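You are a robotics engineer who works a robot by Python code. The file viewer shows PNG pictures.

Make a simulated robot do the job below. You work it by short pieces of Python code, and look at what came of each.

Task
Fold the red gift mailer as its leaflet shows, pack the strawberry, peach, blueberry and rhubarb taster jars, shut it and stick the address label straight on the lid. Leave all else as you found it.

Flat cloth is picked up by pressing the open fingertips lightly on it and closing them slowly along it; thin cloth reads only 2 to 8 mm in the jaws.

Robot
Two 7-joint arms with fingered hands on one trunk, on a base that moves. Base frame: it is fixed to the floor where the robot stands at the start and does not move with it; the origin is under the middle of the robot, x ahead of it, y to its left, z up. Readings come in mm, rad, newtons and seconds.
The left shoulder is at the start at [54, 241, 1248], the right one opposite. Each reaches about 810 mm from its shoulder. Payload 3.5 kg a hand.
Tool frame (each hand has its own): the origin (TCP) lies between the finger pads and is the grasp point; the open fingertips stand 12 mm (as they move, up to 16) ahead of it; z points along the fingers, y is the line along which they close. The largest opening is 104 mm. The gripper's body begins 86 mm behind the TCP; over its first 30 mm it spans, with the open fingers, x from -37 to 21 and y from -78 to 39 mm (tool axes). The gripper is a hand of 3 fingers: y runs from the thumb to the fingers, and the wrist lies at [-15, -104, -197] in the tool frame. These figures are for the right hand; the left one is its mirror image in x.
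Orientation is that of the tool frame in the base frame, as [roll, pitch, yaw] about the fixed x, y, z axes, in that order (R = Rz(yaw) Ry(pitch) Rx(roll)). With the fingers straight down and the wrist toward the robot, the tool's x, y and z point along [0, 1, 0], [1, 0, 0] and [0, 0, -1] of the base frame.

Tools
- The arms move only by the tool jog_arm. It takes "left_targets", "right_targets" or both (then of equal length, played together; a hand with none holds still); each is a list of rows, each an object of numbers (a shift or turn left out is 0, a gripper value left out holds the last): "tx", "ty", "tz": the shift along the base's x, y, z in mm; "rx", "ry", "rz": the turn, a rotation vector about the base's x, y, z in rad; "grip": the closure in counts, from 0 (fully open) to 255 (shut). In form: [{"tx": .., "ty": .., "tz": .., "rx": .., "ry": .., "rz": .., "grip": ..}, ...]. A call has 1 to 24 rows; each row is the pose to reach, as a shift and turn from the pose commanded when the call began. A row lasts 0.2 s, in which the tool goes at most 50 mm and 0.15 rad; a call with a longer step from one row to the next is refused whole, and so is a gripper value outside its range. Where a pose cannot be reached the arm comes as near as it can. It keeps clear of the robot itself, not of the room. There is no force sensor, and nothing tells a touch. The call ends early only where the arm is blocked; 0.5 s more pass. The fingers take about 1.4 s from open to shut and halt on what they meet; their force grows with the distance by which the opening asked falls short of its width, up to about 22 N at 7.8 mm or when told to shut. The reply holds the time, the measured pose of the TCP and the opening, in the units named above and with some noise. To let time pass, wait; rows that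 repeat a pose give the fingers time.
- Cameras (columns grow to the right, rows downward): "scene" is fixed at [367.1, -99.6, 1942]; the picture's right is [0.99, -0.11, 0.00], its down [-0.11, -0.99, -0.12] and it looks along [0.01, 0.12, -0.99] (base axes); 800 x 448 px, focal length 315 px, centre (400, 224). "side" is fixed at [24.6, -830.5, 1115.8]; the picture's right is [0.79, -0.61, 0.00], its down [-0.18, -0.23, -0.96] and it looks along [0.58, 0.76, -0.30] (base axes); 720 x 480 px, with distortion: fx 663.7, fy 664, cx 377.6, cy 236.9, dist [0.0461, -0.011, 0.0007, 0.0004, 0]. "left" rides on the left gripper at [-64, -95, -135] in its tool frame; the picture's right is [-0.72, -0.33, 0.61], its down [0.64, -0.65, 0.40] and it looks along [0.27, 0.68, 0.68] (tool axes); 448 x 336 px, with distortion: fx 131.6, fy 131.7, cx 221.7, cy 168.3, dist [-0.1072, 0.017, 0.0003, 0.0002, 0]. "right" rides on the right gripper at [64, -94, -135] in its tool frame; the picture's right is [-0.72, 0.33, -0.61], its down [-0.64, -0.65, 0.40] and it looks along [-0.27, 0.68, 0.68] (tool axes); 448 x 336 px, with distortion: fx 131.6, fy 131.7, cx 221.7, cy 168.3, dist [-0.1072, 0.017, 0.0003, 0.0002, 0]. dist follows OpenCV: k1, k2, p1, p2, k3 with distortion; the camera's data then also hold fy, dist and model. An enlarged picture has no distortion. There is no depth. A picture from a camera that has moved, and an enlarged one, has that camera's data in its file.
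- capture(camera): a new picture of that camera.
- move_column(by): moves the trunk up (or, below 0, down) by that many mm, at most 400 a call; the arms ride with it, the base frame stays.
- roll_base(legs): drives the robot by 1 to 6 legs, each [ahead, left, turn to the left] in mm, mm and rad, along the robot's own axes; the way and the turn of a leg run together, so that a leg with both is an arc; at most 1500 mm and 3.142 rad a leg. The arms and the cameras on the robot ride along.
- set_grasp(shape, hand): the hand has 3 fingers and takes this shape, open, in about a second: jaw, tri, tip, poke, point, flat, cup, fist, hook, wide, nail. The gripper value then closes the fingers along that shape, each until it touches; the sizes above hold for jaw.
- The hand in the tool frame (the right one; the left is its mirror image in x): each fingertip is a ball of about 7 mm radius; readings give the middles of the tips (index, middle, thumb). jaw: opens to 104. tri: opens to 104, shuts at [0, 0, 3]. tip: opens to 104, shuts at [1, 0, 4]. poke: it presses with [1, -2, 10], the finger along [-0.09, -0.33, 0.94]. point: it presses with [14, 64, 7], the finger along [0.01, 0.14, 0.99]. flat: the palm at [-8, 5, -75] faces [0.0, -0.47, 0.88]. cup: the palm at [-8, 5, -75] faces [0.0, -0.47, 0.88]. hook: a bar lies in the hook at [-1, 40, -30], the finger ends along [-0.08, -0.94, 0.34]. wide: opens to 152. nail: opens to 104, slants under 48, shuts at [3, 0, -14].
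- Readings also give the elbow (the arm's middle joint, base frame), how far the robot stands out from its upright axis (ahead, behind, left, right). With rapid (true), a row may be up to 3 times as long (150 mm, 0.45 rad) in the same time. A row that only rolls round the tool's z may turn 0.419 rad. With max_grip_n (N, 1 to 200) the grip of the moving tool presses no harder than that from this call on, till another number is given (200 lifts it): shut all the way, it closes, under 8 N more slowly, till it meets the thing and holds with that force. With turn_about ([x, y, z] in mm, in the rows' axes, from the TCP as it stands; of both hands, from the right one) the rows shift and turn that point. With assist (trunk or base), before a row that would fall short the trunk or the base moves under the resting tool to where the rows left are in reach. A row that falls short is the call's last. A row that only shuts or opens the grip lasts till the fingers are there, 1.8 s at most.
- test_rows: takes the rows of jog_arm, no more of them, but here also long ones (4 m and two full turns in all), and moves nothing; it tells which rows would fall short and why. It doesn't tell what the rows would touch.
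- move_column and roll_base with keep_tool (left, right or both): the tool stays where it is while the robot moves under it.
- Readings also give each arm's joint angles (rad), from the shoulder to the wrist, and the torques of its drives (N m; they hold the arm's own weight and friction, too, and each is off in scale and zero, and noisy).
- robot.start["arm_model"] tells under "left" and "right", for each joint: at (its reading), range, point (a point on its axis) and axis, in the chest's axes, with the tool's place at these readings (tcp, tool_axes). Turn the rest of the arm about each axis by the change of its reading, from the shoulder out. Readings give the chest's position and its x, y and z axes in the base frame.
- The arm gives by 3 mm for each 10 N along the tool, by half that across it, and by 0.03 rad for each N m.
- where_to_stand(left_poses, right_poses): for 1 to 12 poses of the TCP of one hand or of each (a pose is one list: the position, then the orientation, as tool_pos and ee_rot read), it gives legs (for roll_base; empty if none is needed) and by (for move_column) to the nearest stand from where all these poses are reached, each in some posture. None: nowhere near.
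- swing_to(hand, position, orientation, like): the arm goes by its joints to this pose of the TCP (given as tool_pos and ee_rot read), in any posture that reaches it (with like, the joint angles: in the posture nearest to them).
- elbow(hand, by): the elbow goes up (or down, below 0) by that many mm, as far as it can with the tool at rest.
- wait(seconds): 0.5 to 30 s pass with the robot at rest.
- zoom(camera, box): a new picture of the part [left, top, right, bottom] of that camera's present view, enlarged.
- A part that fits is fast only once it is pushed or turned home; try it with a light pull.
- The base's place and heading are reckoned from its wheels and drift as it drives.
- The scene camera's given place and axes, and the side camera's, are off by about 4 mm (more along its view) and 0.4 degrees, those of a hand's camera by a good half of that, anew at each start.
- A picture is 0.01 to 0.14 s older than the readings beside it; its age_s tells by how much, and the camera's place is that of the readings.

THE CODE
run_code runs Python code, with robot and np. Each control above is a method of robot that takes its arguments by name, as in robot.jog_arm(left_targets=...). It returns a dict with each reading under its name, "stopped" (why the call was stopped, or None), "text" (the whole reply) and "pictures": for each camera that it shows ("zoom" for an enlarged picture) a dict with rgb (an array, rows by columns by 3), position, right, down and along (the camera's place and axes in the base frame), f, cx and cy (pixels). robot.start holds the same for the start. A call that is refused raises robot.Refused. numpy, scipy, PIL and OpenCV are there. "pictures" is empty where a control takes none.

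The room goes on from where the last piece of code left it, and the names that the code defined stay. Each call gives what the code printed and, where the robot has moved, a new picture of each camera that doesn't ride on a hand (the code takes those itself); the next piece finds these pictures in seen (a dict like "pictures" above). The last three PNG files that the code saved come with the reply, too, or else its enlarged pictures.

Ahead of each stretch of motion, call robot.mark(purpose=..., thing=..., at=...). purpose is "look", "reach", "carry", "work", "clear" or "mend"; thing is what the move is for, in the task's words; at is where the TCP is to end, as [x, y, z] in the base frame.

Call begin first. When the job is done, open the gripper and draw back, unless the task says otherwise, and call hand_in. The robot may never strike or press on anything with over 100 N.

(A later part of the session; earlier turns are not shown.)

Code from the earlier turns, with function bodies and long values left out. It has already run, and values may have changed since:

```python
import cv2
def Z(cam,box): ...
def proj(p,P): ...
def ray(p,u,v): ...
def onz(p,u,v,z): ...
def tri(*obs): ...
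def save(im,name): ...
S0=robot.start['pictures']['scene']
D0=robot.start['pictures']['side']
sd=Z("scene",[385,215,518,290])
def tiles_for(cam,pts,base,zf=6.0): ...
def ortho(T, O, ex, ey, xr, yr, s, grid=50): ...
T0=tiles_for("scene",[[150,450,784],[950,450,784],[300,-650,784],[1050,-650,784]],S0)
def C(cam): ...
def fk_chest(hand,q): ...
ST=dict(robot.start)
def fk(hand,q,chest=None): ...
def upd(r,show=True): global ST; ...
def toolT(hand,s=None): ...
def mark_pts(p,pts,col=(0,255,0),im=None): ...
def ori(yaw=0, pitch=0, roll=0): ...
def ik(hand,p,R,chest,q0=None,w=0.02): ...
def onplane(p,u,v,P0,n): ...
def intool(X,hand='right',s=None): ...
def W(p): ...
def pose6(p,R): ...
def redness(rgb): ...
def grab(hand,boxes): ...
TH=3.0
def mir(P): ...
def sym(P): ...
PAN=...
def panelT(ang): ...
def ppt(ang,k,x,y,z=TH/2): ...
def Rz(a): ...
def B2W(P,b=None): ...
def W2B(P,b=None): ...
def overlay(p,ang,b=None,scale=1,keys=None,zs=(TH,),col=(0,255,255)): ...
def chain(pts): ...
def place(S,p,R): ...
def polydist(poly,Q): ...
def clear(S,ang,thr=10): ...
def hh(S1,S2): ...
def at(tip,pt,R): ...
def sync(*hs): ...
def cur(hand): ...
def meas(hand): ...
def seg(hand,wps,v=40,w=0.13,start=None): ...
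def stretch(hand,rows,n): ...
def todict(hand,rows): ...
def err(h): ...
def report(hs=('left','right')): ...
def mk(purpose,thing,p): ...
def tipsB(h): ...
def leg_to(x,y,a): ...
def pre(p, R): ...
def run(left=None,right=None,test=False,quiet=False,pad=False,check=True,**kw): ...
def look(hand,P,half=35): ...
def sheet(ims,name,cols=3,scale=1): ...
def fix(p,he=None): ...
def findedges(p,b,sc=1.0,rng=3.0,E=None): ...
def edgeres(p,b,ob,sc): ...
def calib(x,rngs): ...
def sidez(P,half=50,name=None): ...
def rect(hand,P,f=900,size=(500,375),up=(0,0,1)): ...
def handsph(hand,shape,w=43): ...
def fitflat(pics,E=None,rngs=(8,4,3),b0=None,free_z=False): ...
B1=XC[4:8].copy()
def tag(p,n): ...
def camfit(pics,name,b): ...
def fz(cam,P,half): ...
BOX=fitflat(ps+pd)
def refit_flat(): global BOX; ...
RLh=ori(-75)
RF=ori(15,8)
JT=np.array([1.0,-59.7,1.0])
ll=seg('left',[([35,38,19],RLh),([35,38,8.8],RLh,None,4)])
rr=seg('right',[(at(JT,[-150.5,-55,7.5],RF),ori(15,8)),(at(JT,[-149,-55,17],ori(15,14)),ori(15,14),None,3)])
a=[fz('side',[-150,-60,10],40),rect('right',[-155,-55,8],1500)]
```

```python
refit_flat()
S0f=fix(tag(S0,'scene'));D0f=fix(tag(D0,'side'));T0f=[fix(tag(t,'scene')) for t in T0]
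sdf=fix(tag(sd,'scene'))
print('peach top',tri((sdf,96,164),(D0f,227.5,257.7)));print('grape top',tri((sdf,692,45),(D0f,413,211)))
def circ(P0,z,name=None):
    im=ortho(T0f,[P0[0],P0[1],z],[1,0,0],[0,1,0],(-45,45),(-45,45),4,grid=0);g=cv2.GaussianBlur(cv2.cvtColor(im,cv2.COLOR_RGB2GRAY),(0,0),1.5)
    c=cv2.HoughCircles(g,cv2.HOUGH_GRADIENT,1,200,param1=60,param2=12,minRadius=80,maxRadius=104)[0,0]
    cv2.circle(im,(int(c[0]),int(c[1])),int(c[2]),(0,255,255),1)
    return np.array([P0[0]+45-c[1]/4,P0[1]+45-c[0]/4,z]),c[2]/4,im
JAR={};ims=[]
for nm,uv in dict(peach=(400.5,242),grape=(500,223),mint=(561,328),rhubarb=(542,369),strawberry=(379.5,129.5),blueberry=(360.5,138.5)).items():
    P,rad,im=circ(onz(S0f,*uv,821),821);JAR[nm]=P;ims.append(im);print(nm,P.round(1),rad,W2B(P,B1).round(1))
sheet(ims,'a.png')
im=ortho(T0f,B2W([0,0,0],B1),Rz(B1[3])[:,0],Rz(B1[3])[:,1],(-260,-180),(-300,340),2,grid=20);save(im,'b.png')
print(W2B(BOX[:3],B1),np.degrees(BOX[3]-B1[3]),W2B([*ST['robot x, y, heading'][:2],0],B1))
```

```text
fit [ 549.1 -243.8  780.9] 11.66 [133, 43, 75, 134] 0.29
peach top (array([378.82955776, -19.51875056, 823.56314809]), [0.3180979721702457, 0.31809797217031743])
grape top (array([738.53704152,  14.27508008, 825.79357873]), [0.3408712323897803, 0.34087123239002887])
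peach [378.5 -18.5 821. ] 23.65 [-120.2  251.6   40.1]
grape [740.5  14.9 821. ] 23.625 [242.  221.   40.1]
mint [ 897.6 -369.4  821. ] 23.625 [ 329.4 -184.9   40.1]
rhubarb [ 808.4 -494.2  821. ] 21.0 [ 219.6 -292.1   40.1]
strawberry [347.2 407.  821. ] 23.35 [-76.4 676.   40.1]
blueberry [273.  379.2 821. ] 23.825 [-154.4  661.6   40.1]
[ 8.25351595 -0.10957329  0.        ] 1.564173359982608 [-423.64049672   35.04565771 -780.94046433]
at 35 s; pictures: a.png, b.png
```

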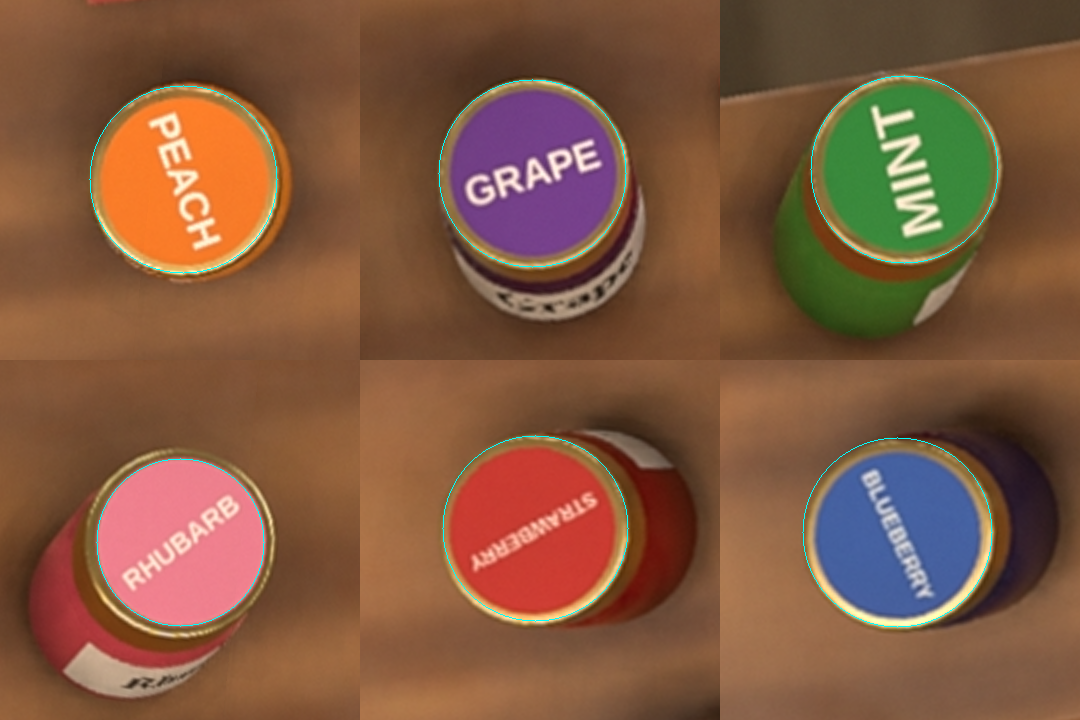

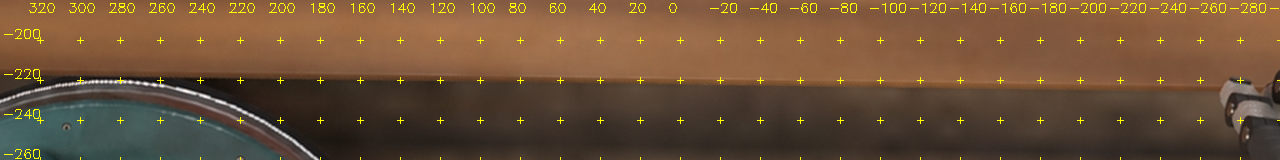

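```python
def bpose(x,y,deg): return np.r_[B2W([x,y,0],B1),B1[3]+np.radians(deg)]
def jarclear(b,ang={},names=None):
    out={}
    for nm,P in JAR.items():
        if names and nm not in names: continue
        q=W2B(P,b);S={'j':np.array([[q[0],q[1],z,25] for z in(1.5,10,20)])}
        c=[x for x in clear(S,ang,60) if x[1]!='table'];out[nm]=min([x[2] for x in c],default=99)
    return out
wp=np.array([[8.25,-0.1,1.56],[0,-28,1.2],[-16,-48,0.8],[-42,-59,0.2],[-102,-62,-0.6]])
pathb=np.vstack([np.linspace(a,b,5)[1:] for a,b in zip(wp[:-1],wp[1:])])
cl=[jarclear(bpose(*p)) for p in pathb];print({k:min(c[k] for c in cl) for k in cl[0]})
def carry(hand,b,pR=None):
    p,R=pR if pR else cur(hand);return W2B(B2W(p,b)),Rz(b[3]-BOX[3])@R
p0=np.array([35,38,11.3]);
ll=seg('left',[(p0,RLh)]*3+[(*carry('left',bpose(*w),(p0,RLh)),None,14) for w in wp[1:]])
rr=seg('right',[([-92,-90,70],ori(18,14)),([-100,-190,75],ori(25,16)),([-110,-240,70],ori(25,18))],v=30)
print(len(ll),len(rr))
for i in range(len(ll)):
    j=min(i,len(rr)-1);print(hh(place(handsph('left','jaw',104),*ll[i][:2]),place(handsph('right','jaw',104),*rr[j][:2])),end='')
run(left=ll,right=rr,pad=True,test=True)
```

```text
{'peach': 12.7, 'grape': 26.6, 'mint': 7.8, 'rhubarb': 37.3, 'strawberry': 99, 'blueberry': 99}
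16 9
(61, 'index', 'index')(68, 'index', 'index')(77, 'index', 'index')(86, 'index', 'index')(95, 'index', 'index')(105, 'index', 'index')(113, 'index', 'index')(123, 'index', 'index')(139, 'index', 'index')(133, 'index', 'index')(126, 'index', 'index')(122, 'index', 'index')(119, 'index', 'index')(117, 'index', 'index')(116, 'index', 'index')(116, 'index', 'index')every row is in reach
at 35 s; pictures: scene, side
```

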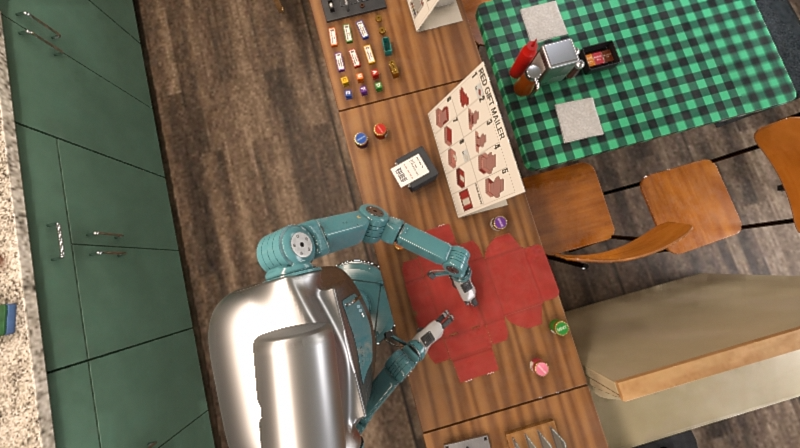

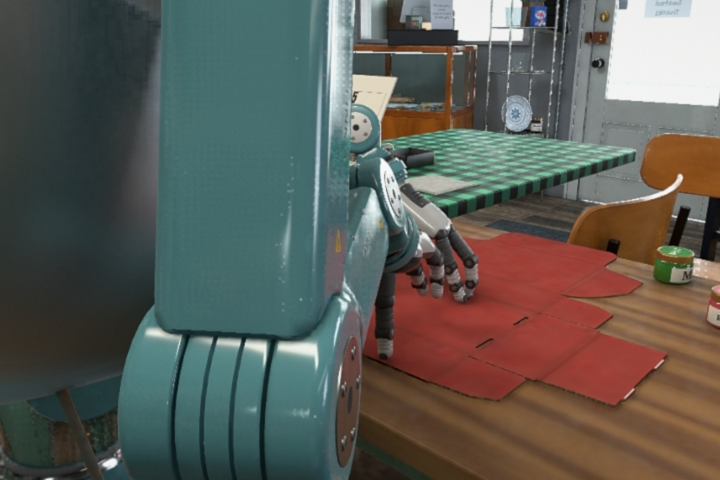

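```python
mk('carry','red gift mailer',ll[-1][0])
run(left=ll[:9],right=rr[:9],pad=True)
BOX=bpose(*wp[2]);refit_flat();print(W2B(BOX[:3],B1),np.degrees(BOX[3]-B1[3]),jarclear(BOX));print(tipsB('left').round(1))
```

```text
t 37.1
left tcp [  0.6 -14.3  14.3] err [-0.7 -1.1  3. ] [-0.3 -0.3  0.3] w 103.0 tips [[-6.5, 56.8, 3.1], [10.9, 60.2, 3.7], [0.3, -60.1, 2.0]] tq [10.8, -1.76, 1.57, 4.38, 0.6, -0.13, -0.02]
right tcp [-108.9 -240.7   69.6] err [ 1.1 -0.7 -0.4] [ 0.2 -0.2 -0. ] w 97.9 tips [[5.0, 56.9, 2.1], [-10.7, 59.2, 4.4], [-0.3, -59.9, 2.3]] tq [1.62, 5.72, 3.6, 3.92, -0.05, 0.59, 0.11]
fit [ 533.1 -297.4  780.9] 13.17 [1, 0, 6, 1] 0.21
[-16.85754809 -50.05659115   0.        ] 3.070251188567344 {'peach': 14.4, 'grape': 99, 'mint': 28.4, 'rhubarb': 59.0, 'strawberry': 99, 'blueberry': 99}
[[ 34.3 -22.7  11.5]
 [ 52.  -22.1  10.9]
 [ 15.   92.9  11.9]]
at 37 s; pictures: scene, side, 242_zoom.png, 243_zoom.png, 244_zoom.png
```

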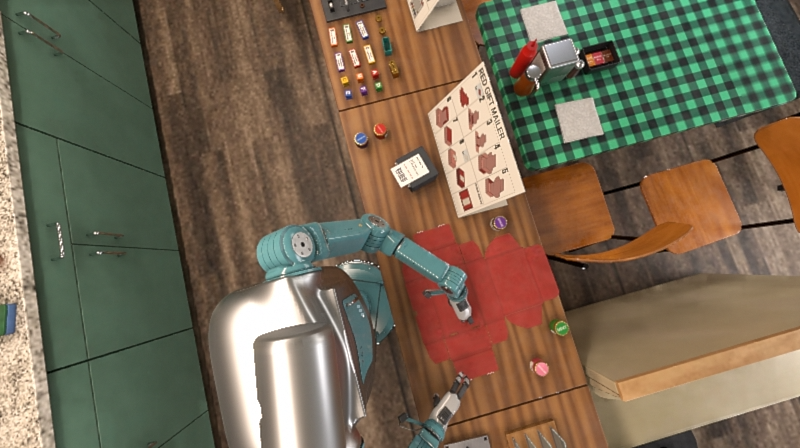

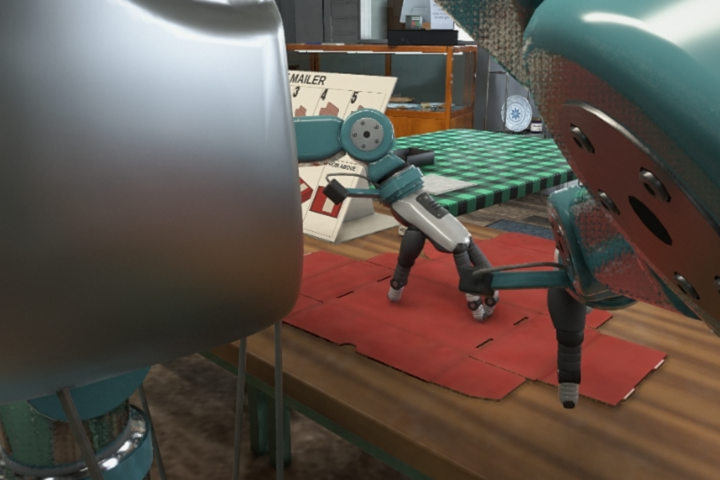

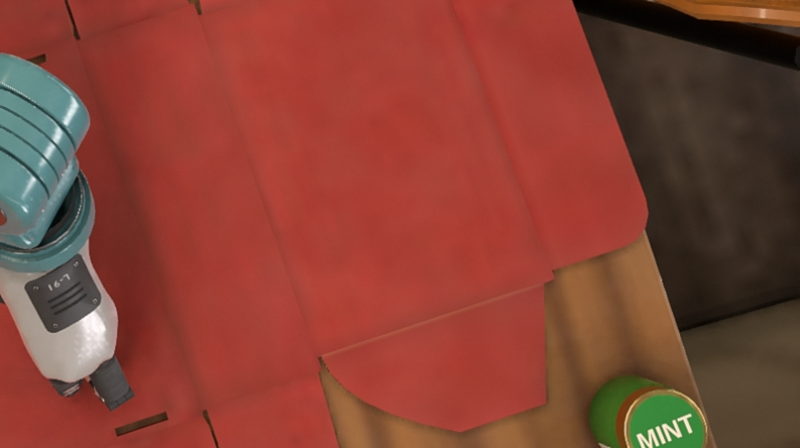

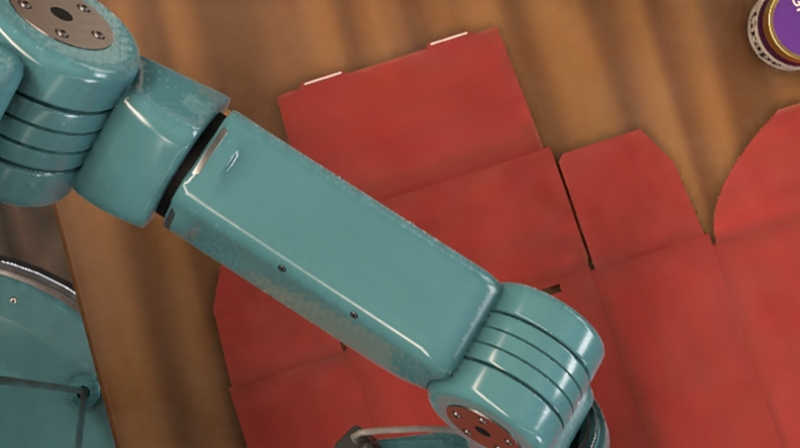

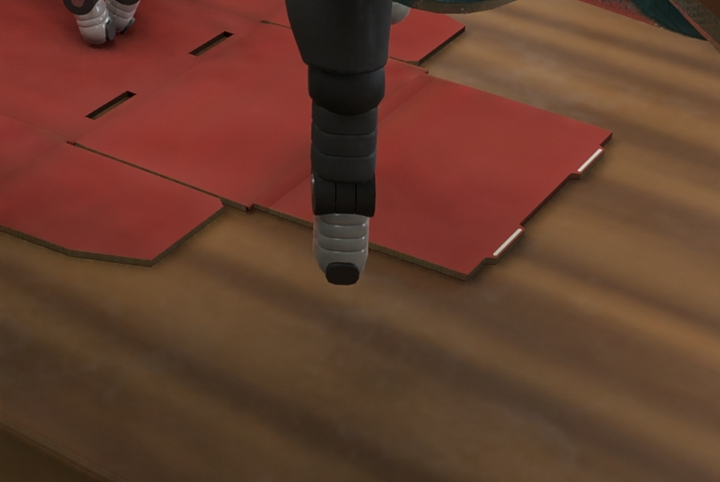

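```python
BOX=np.array([549.1,-243.8,780.94,np.radians(11.66)]);refit_flat();print(tipsB('left').round(1))
JTL=np.array([0.3,-60.1,2.0]);Rt=ori(-75,4)
t0=tipsB('left')[2].copy();t0[2]=6.5
ll=seg('left',[(at(JTL,t0,Rt),Rt,None,4),(at(JTL,t0+[-8,-28,0],Rt),Rt,None,10)])
mk('carry','red gift mailer',ll[-1][0])
run(left=ll);print(tipsB('left').round(1))
def refit_flat(b0=None,rngs=(14,8,4,3),side=True):
    global BOX
    if b0 is not None: BOX=np.array(b0,float)
    ps=[fz('scene',P,66) for P in([0,-200,3],[250,0,3],[0,220,3])]+([fz('side',[-50,-190,3],130)] if side else [])
    BOX=fitflat(ps,rngs=rngs);print('in B1',W2B(BOX[:3],B1).round(1),np.degrees(BOX[3]-B1[3]).round(2));return ps
def top(ang={},xr=(-260,400),yr=(-360,340),z=3,s=1.6,name='top.png',ov=True,cam='scene'):
    base=fix(tag(S0,'scene'))
    T=[fix(tag(t,'scene')) for t in tiles_for('scene',B2W([[xr[0],yr[0],z],[xr[0],yr[1],z],[xr[1],yr[0],z],[xr[1],yr[1],z]]),base)]
    im=ortho(T,B2W([0,0,z]),Rz(BOX[3])[:,0],Rz(BOX[3])[:,1],xr,yr,s,grid=50)
    if ov:
        o=W2B(base['position'])
        for k,(R,t) in panelT(ang).items():
            Q=np.array([[x,y,TH] for x,y in PAN[k][3]])@R.T+t;Q=o+(Q-o)*((z-o[2])/(Q[:,2]-o[2]))[:,None]
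            cv2.polylines(im,[np.c_[(yr[1]-Q[:,1])*s,(xr[1]-Q[:,0])*s].round().astype(np.int32)],True,(0,255,255),1)
    save(im,name);return T
T_=top()
```

```text
fit [ 549.1 -243.8  780.9] 11.68 [144, 47, 78, 104] 0.29
[[  8.4 -71.   11.5]
 [ 26.1 -70.   10.9]
 [-13.9  44.   11.9]]
t 38.4
left tcp [ -8.3 -43.2  14.4] err [-1.6 -1.3  1.7] [ 0.3  0.1 -0.2] w 98.6 tips [[-6.5, 56.8, 3.1], [10.4, 58.9, 4.5], [0.3, -59.6, 1.9]] tq [12.6, -2.98, 1.65, 5.42, 0.51, 0.53, 0.02]
[[ -0.1 -99.8  14.9]
 [ 16.8 -97.6  13.6]
 [-23.2  14.3   8.7]]
at 38 s; pictures: scene, side, top.png
```

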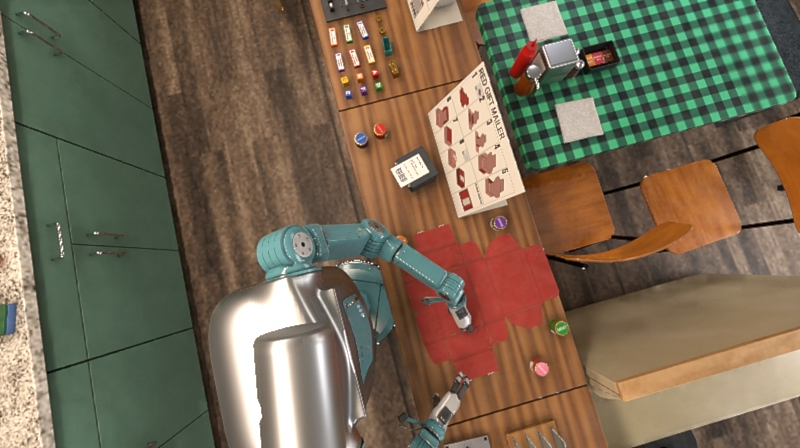

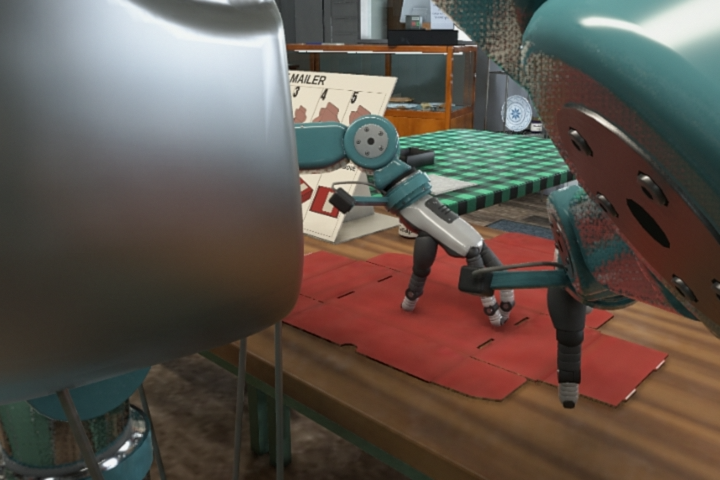

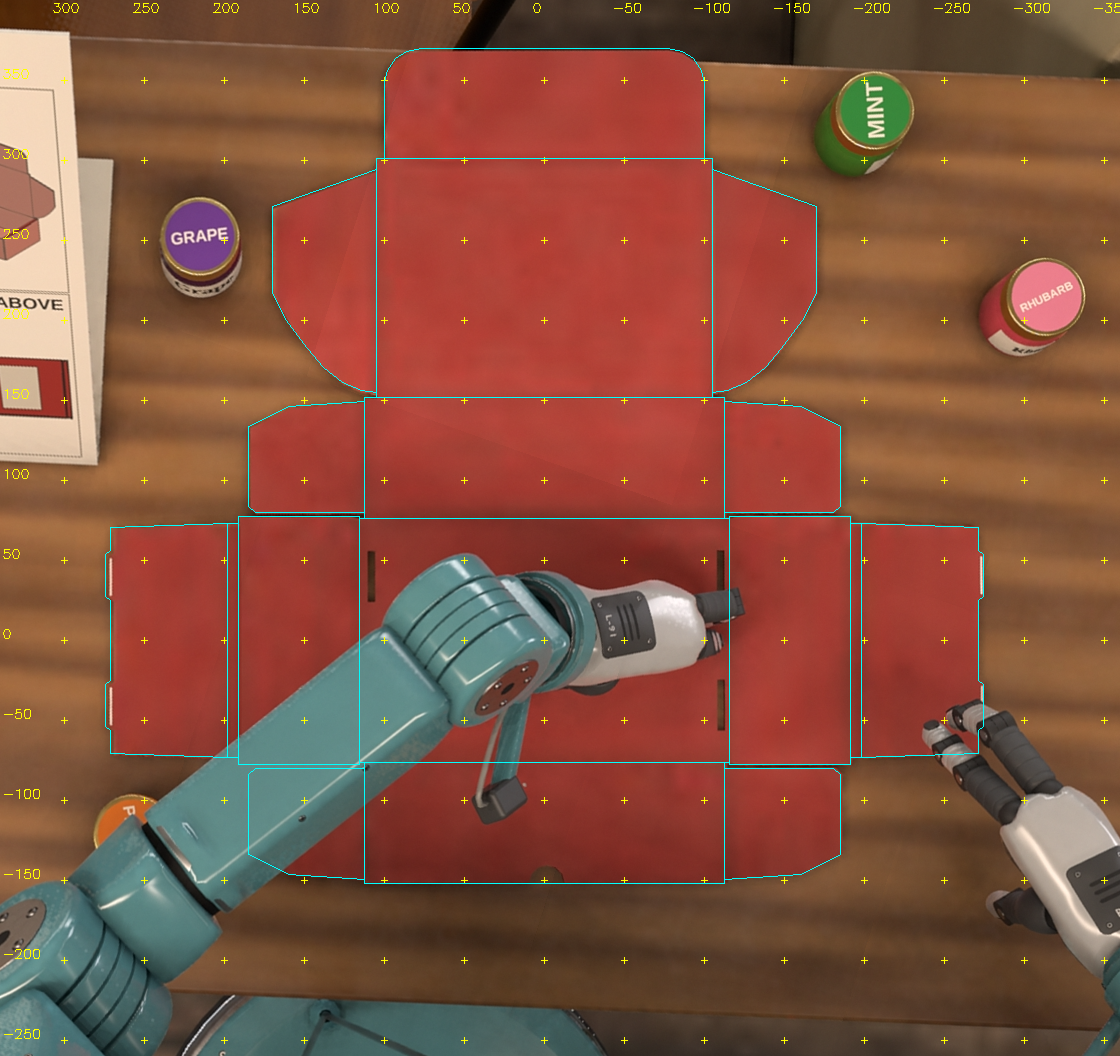

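```python
tb=tipsB('left')
a=fz('side',tb[2],30);b=rect('right',tb[2]+[0,-20,0],1500);c=rect('left',tb[2],1500)
sheet([mark_pts(a,B2W(np.vstack([tb,tb*[1,1,0]+[0,0,3]]))),mark_pts(b,B2W(np.vstack([tb,tb*[1,1,0]+[0,0,3]]))),mark_pts(c,B2W(tb)),mark_pts(fz('side',tb[0],30),B2W(np.vstack([tb,tb*[1,1,0]+[0,0,3]])))],'a.png',2)
```

```text
at 38 s; pictures: a.png
```

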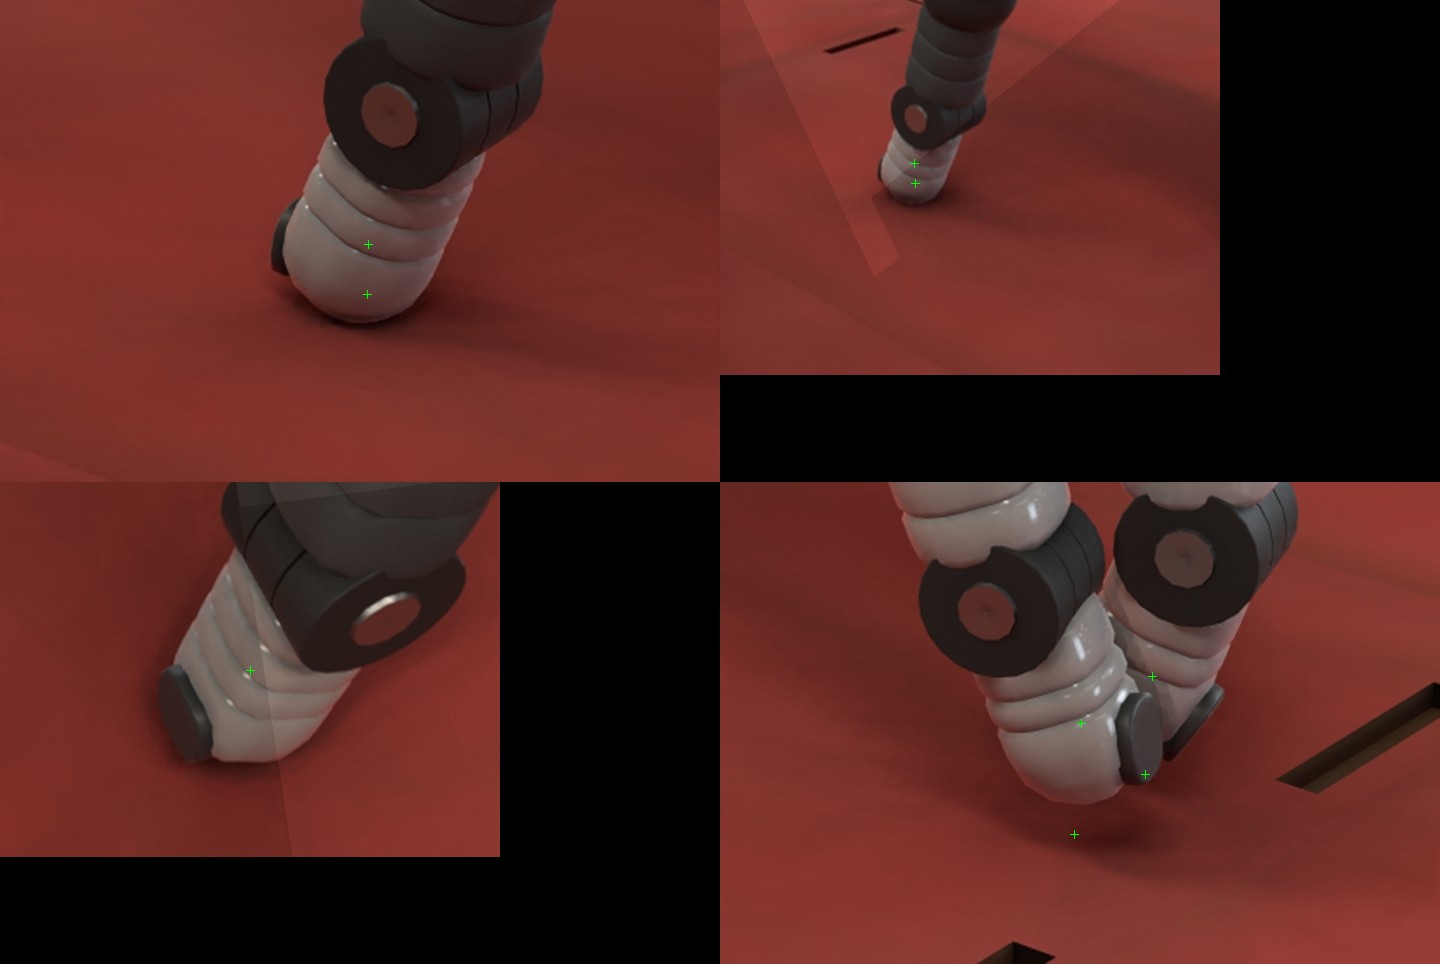

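```python
Rt=ori(-75,6);p,R=cur('left');t0=p+R@JTL;t0[2]=3.5
ll=seg('left',[(at(JTL,t0,Rt),Rt,None,4),(at(JTL,t0+[-8,-28,0],Rt),Rt,None,10)])
mk('carry','red gift mailer',ll[-1][0])
run(left=ll);print(tipsB('left').round(1))
T_=top()
```

```text
t 39.7
left tcp [-15.2 -71.9  13.4] err [-0.5 -2.3  1.6] [ 0.2 -0.1 -0. ] w 100.6 tips [[-6.5, 56.8, 3.1], [10.4, 58.9, 4.5], [1.5, -67.3, -3.5]] tq [12.21, -3.83, 1.63, 5.1, 0.75, 0.36, 0.03]
[[  -6.9 -128.4   16.1]
 [  10.  -126.2   14.9]
 [ -31.2   -6.5   10. ]]
at 40 s; pictures: scene, side, top.png
```

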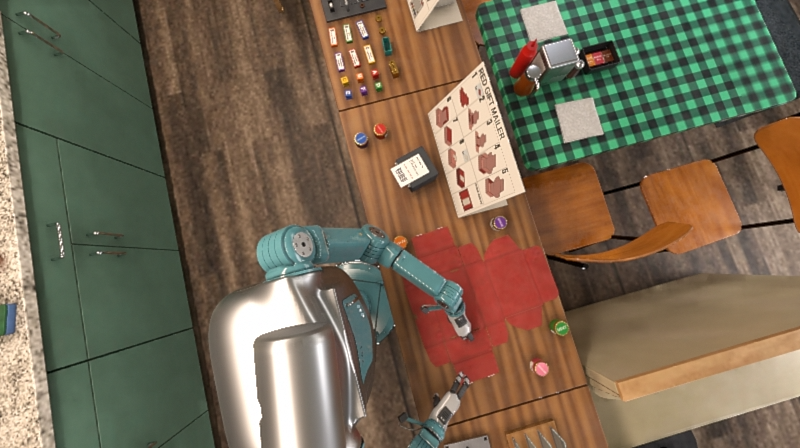

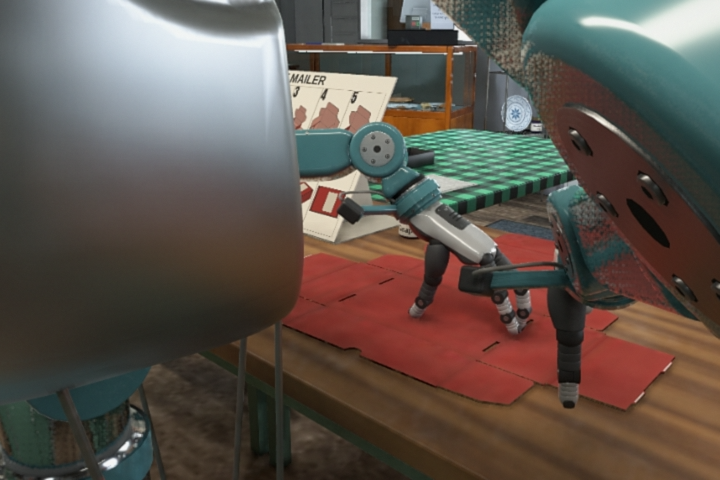

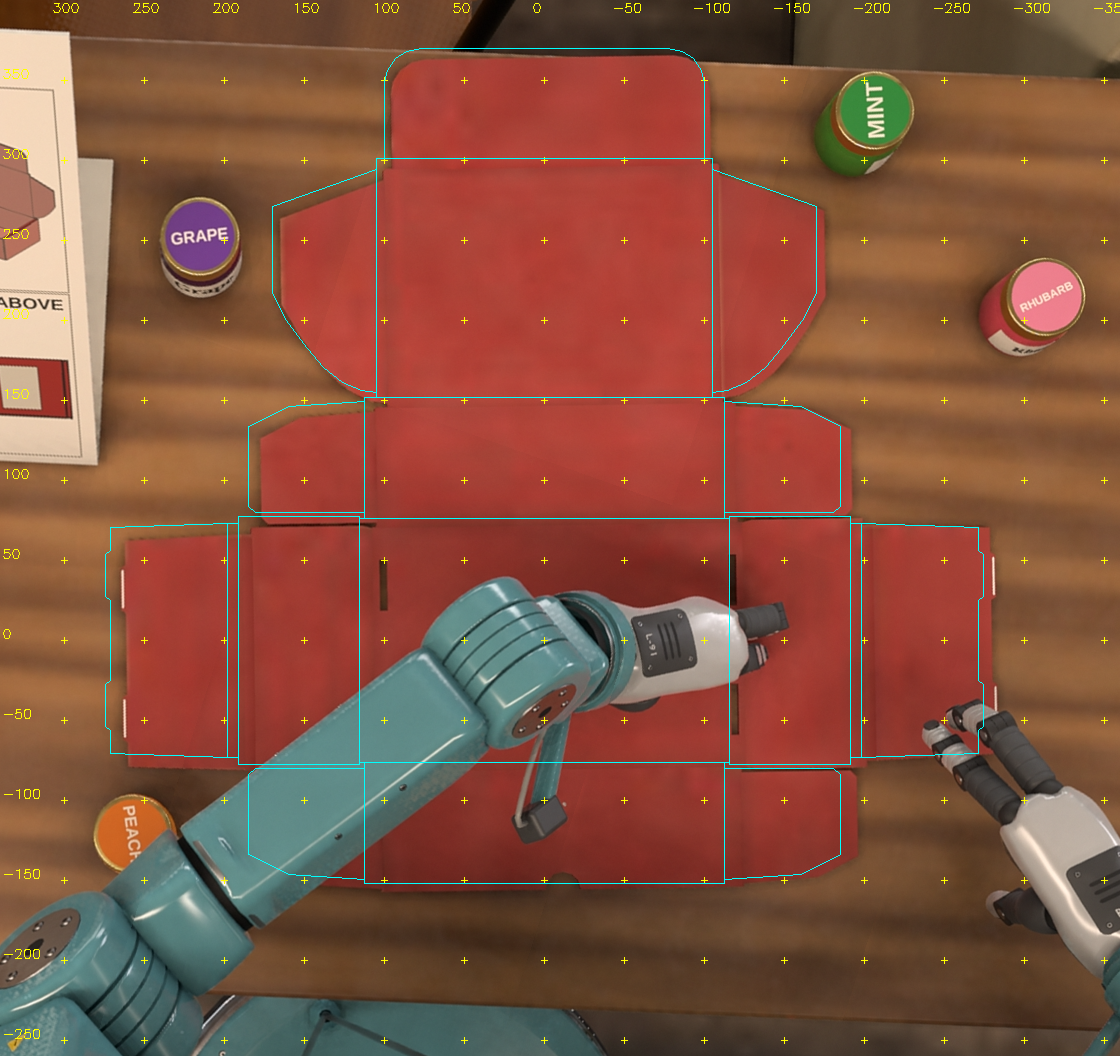

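```python
refit_flat(rngs=(14,10,6,3))
Rt=ori(-80,6);p,R=cur('left');t0=p+R@JTL
t1=np.array([70,4,0.5])
b_now=np.r_[W2B(BOX[:3],B1)[:2]];d1=Rz(B1[3]-BOX[3])@np.r_[np.array([-14,-48])-b_now,0];print(d1)
ll=seg('left',[(at(JTL,[t0[0]+5,t0[1],18],Rt),Rt),(at(JTL,[66,4,17],Rt),Rt),(at(JTL,t1,Rt),Rt,None,6),(at(JTL,t1+d1+[0,-8,0],Rt),Rt,None,10)])
mk('carry','red gift mailer',ll[-1][0])
run(left=ll);print(tipsB('left').round(1))
T_=top()
```

```text
fit [ 546.8 -253.6  780.9] 12.57 [141, 61, 90, 96] 0.29
in B1 [ 4.3 -9.3 -0. ] 2.48
[-19.93565676 -37.83240068   0.        ]
t 42.7
left tcp [  61.1 -102.1   12.1] err [ 1.  -1.5  3.3] [ 0.8 -0.1 -0.3] w 100.6 tips [[-6.5, 56.8, 3.1], [10.4, 58.9, 4.5], [1.7, -63.5, -2.8]] tq [12.32, -3.34, 1.56, 2.52, 0.62, -0.13, 0.09]
[[  64.2 -159.2   14.1]
 [  81.2 -158.5   13. ]
 [  52.1  -39.2    9.1]]
at 43 s; pictures: scene, side, top.png
```

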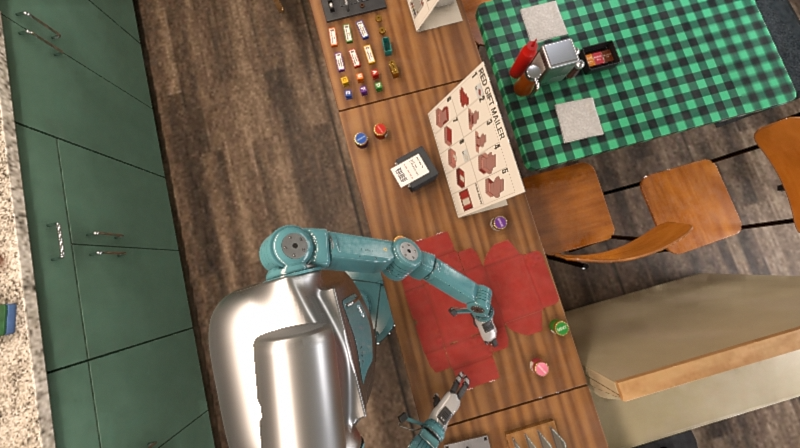

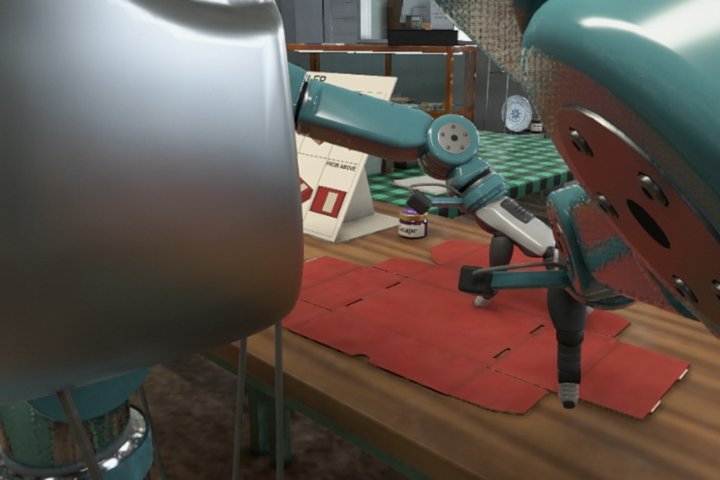

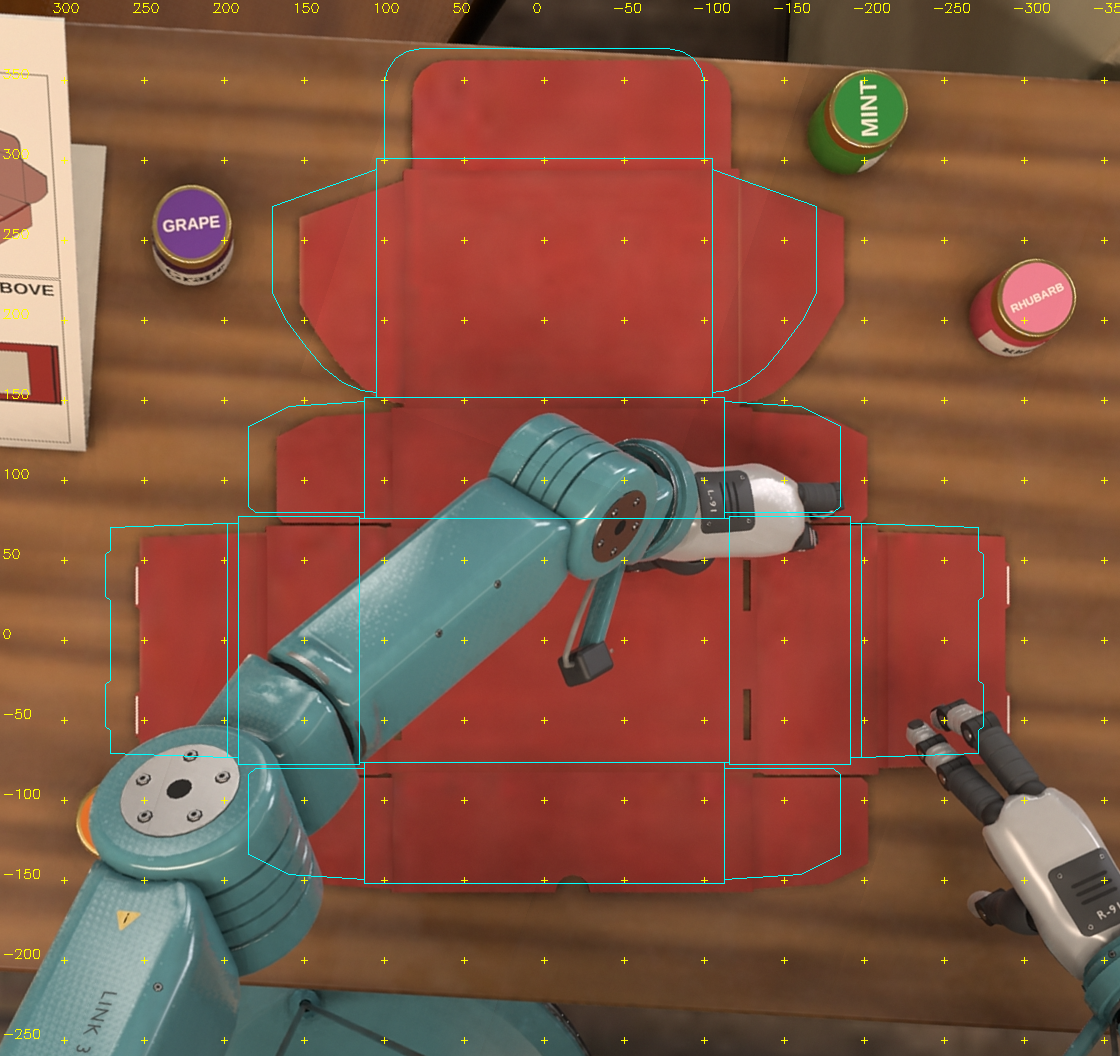

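```python
refit_flat(b0=np.r_[B2W([-7,-17,0]),BOX[3]],rngs=(8,5,3))
JT=np.array([0,-59.8,2.0])
RtL=ori(-15,14);RtR=ori(15,14)
p,R=cur('left')
ll=seg('left',[(p+[0,5,25],R),(at(JT,[85,150,40],RtL),ori(-25,12)),(at(JT,[90,197,20],RtL),RtL),(at(JT,[90,196,3.2],RtL),RtL,None,6)])
rr=seg('right',[(at(JT,[30,-222,45],RtR),RtR),(at(JT,[85,-215,20],RtR),RtR),(at(JT,[85,-215,4],RtR),RtR,None,6)])
mk('reach','red gift mailer',ll[-1][0])
run(left=ll,right=rr);print(tipsB('left').round(1),tipsB('right').round(1))
sheet([rect('left',[85,192,5],1200),rect('right',[80,-215,5],1200),fz('side',[80,-215,5],35)],'a.png',2)
```

```text
fit [ 544.8 -271.8  780.9] 12.62 [137, 47, 63, 111] 0.32
in B1 [ -0.9 -26.9  -0. ] 2.52
t 46.0
left tcp [144.  180.2  21. ] err [-1.6 -0.9  1.4] [ 0.1 -0.   0.1] w 99.0 tips [[-6.5, 56.8, 3.1], [10.4, 58.9, 4.5], [-0.1, -59.8, 1.6]] tq [12.34, 0.94, 2.37, 3.84, -0.12, 0.15, -0.06]
right tcp [ 140.7 -200.7   21. ] err [ 0.1 -0.6  0.6] [-0.1  0.3 -0.2] w 98.2 tips [[5.0, 56.9, 2.1], [-10.7, 59.2, 4.4], [1.2, -59.9, 1.8]] tq [8.76, 4.35, 3.19, 2.63, -0.07, 0.17, 0.03]
[[196.3 159.5  31.7]
 [202.9 175.3  30.9]
 [ 88.3 194.9   4.9]] [[ 193.3 -181.6   32.4]
 [ 200.  -196.    30.7]
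 [  84.5 -214.3    5.1]]
at 46 s; pictures: scene, side, a.png
```

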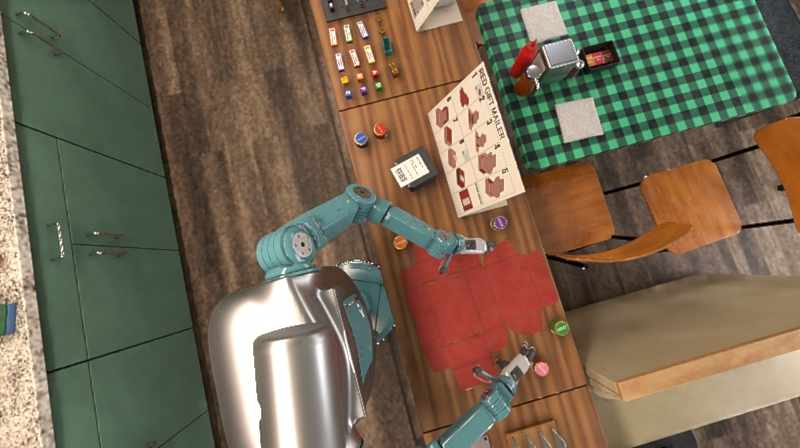

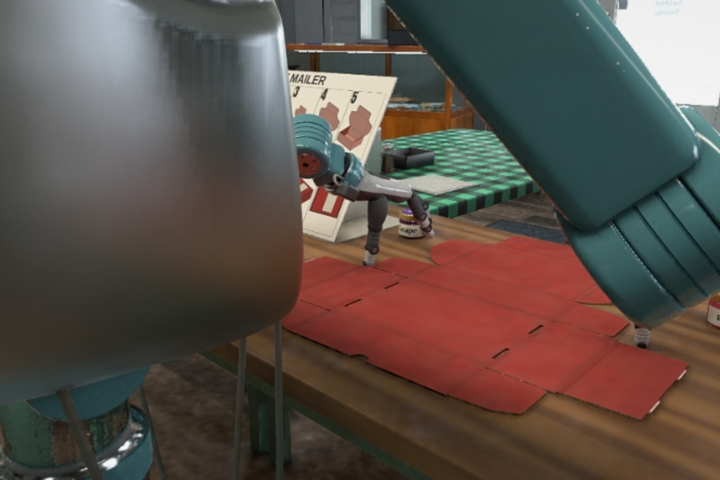

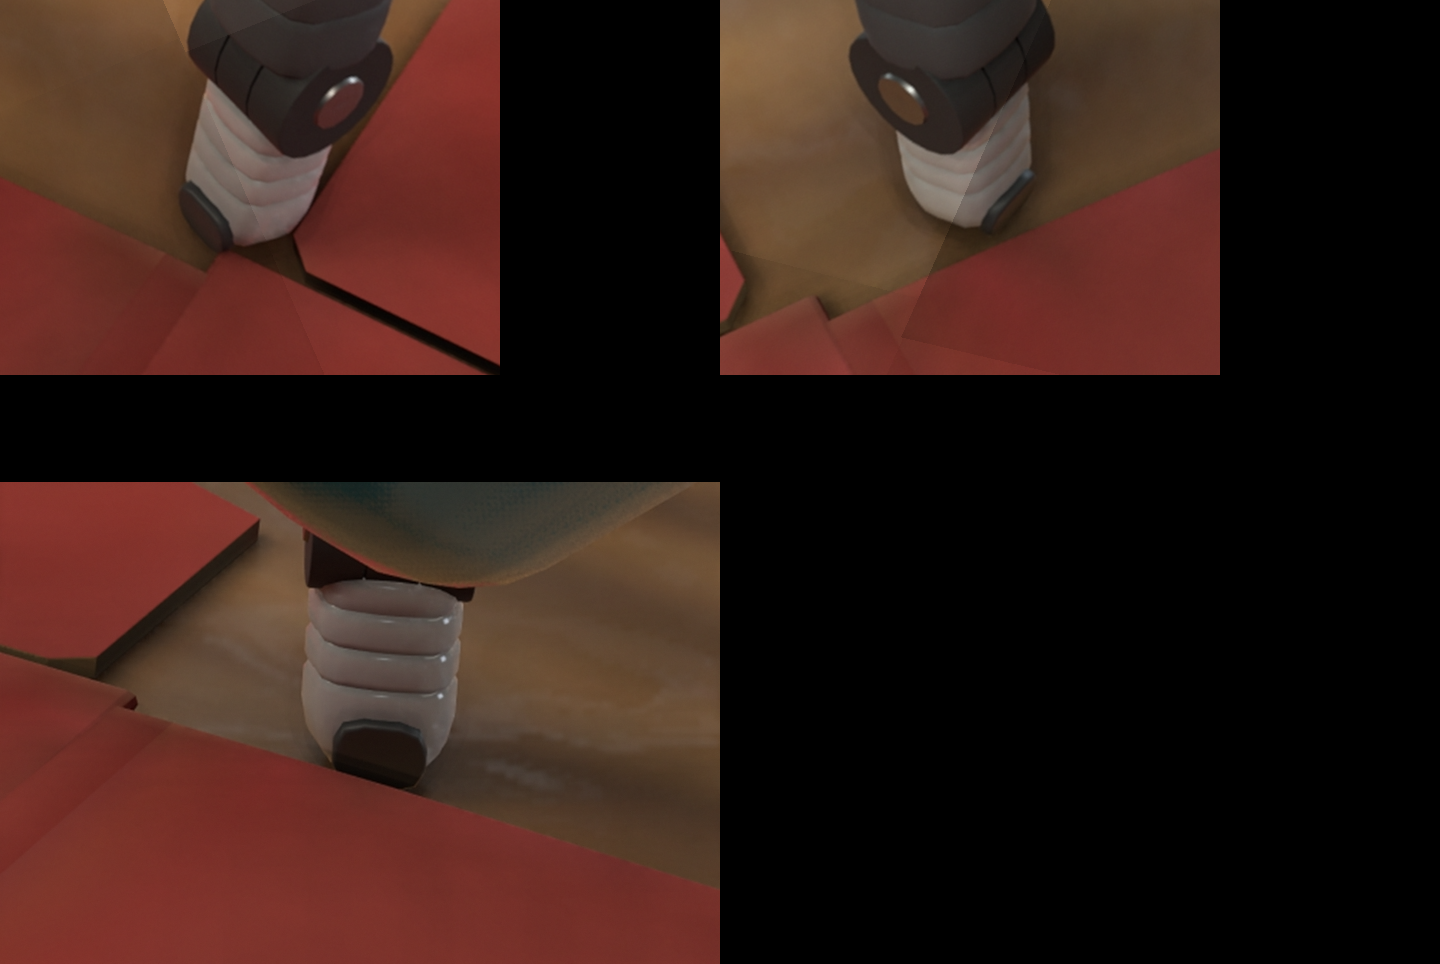

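```python
wp=np.array([[-8,-42,2.0],[-22,-55,1.2],[-45,-61,0.4]])
pl,Rl=cur('left');pr_,Rr=cur('right');offL=np.array([-3.5,-4,0]);offR=np.array([-4,0,0])
ll=seg('left',[(pl+offL,Rl)]+[(*carry('left',bpose(*w),(pl+offL,Rl)),None,13) for w in wp])
rr=seg('right',[(pr_+offR,Rr)]+[(*carry('right',bpose(*w),(pr_+offR,Rr)),None,13) for w in wp])
print(len(ll),len(rr),[jarclear(bpose(*w)) for w in wp])
mk('carry','red gift mailer',ll[-1][0])
run(left=ll,right=rr)
refit_flat(b0=bpose(*wp[-1]));print(tipsB('left').round(1),tipsB('right').round(1),jarclear(BOX))
T_=top()
```

```text
7 8 [{'peach': 15.9, 'grape': 58.8, 'mint': 27.4, 'rhubarb': 99, 'strawberry': 99, 'blueberry': 99}, {'peach': 18.1, 'grape': 99, 'mint': 12.5, 'rhubarb': 46.8, 'strawberry': 99, 'blueberry': 99}, {'peach': 17.2, 'grape': 99, 'mint': 8.4, 'rhubarb': 37.6, 'strawberry': 99, 'blueberry': 99}]
t 48.1
left tcp [101.2 138.   21.3] err [-1.7 -1.6  1.7] [ 0.   0.2 -0.1] w 100.2 tips [[-6.5, 56.8, 3.1], [10.4, 58.9, 4.5], [-1.6, -62.9, -2.4]] tq [11.63, 0.17, 2.79, 4.67, -0.57, 0.52, -0.02]
right tcp [  84.2 -237.9   21.8] err [ 0.7 -0.8  1.4] [-0.2  0.2  0.4] w 94.3 tips [[5.0, 56.9, 2.1], [-10.7, 59.2, 4.4], [-1.1, -58.7, 1.4]] tq [5.76, 6.41, 2.77, 2.78, 0.19, 0.11, 0.05]
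fit [ 503.7 -315.8  780.9] 11.26 [126, 41, 74, 95] 0.37
in B1 [-49.1 -63.    0. ] 1.16
[[198.8 154.   31.8]
 [205.7 169.6  30.9]
 [ 87.1 190.8   8.6]] [[ 191.4 -181.9   33.2]
 [ 198.1 -196.4   31.6]
 [  84.1 -216.2    6.5]] {'peach': 18.1, 'grape': 99, 'mint': 12.3, 'rhubarb': 39.2, 'strawberry': 99, 'blueberry': 99}
at 52 s; pictures: scene, side, top.png
```

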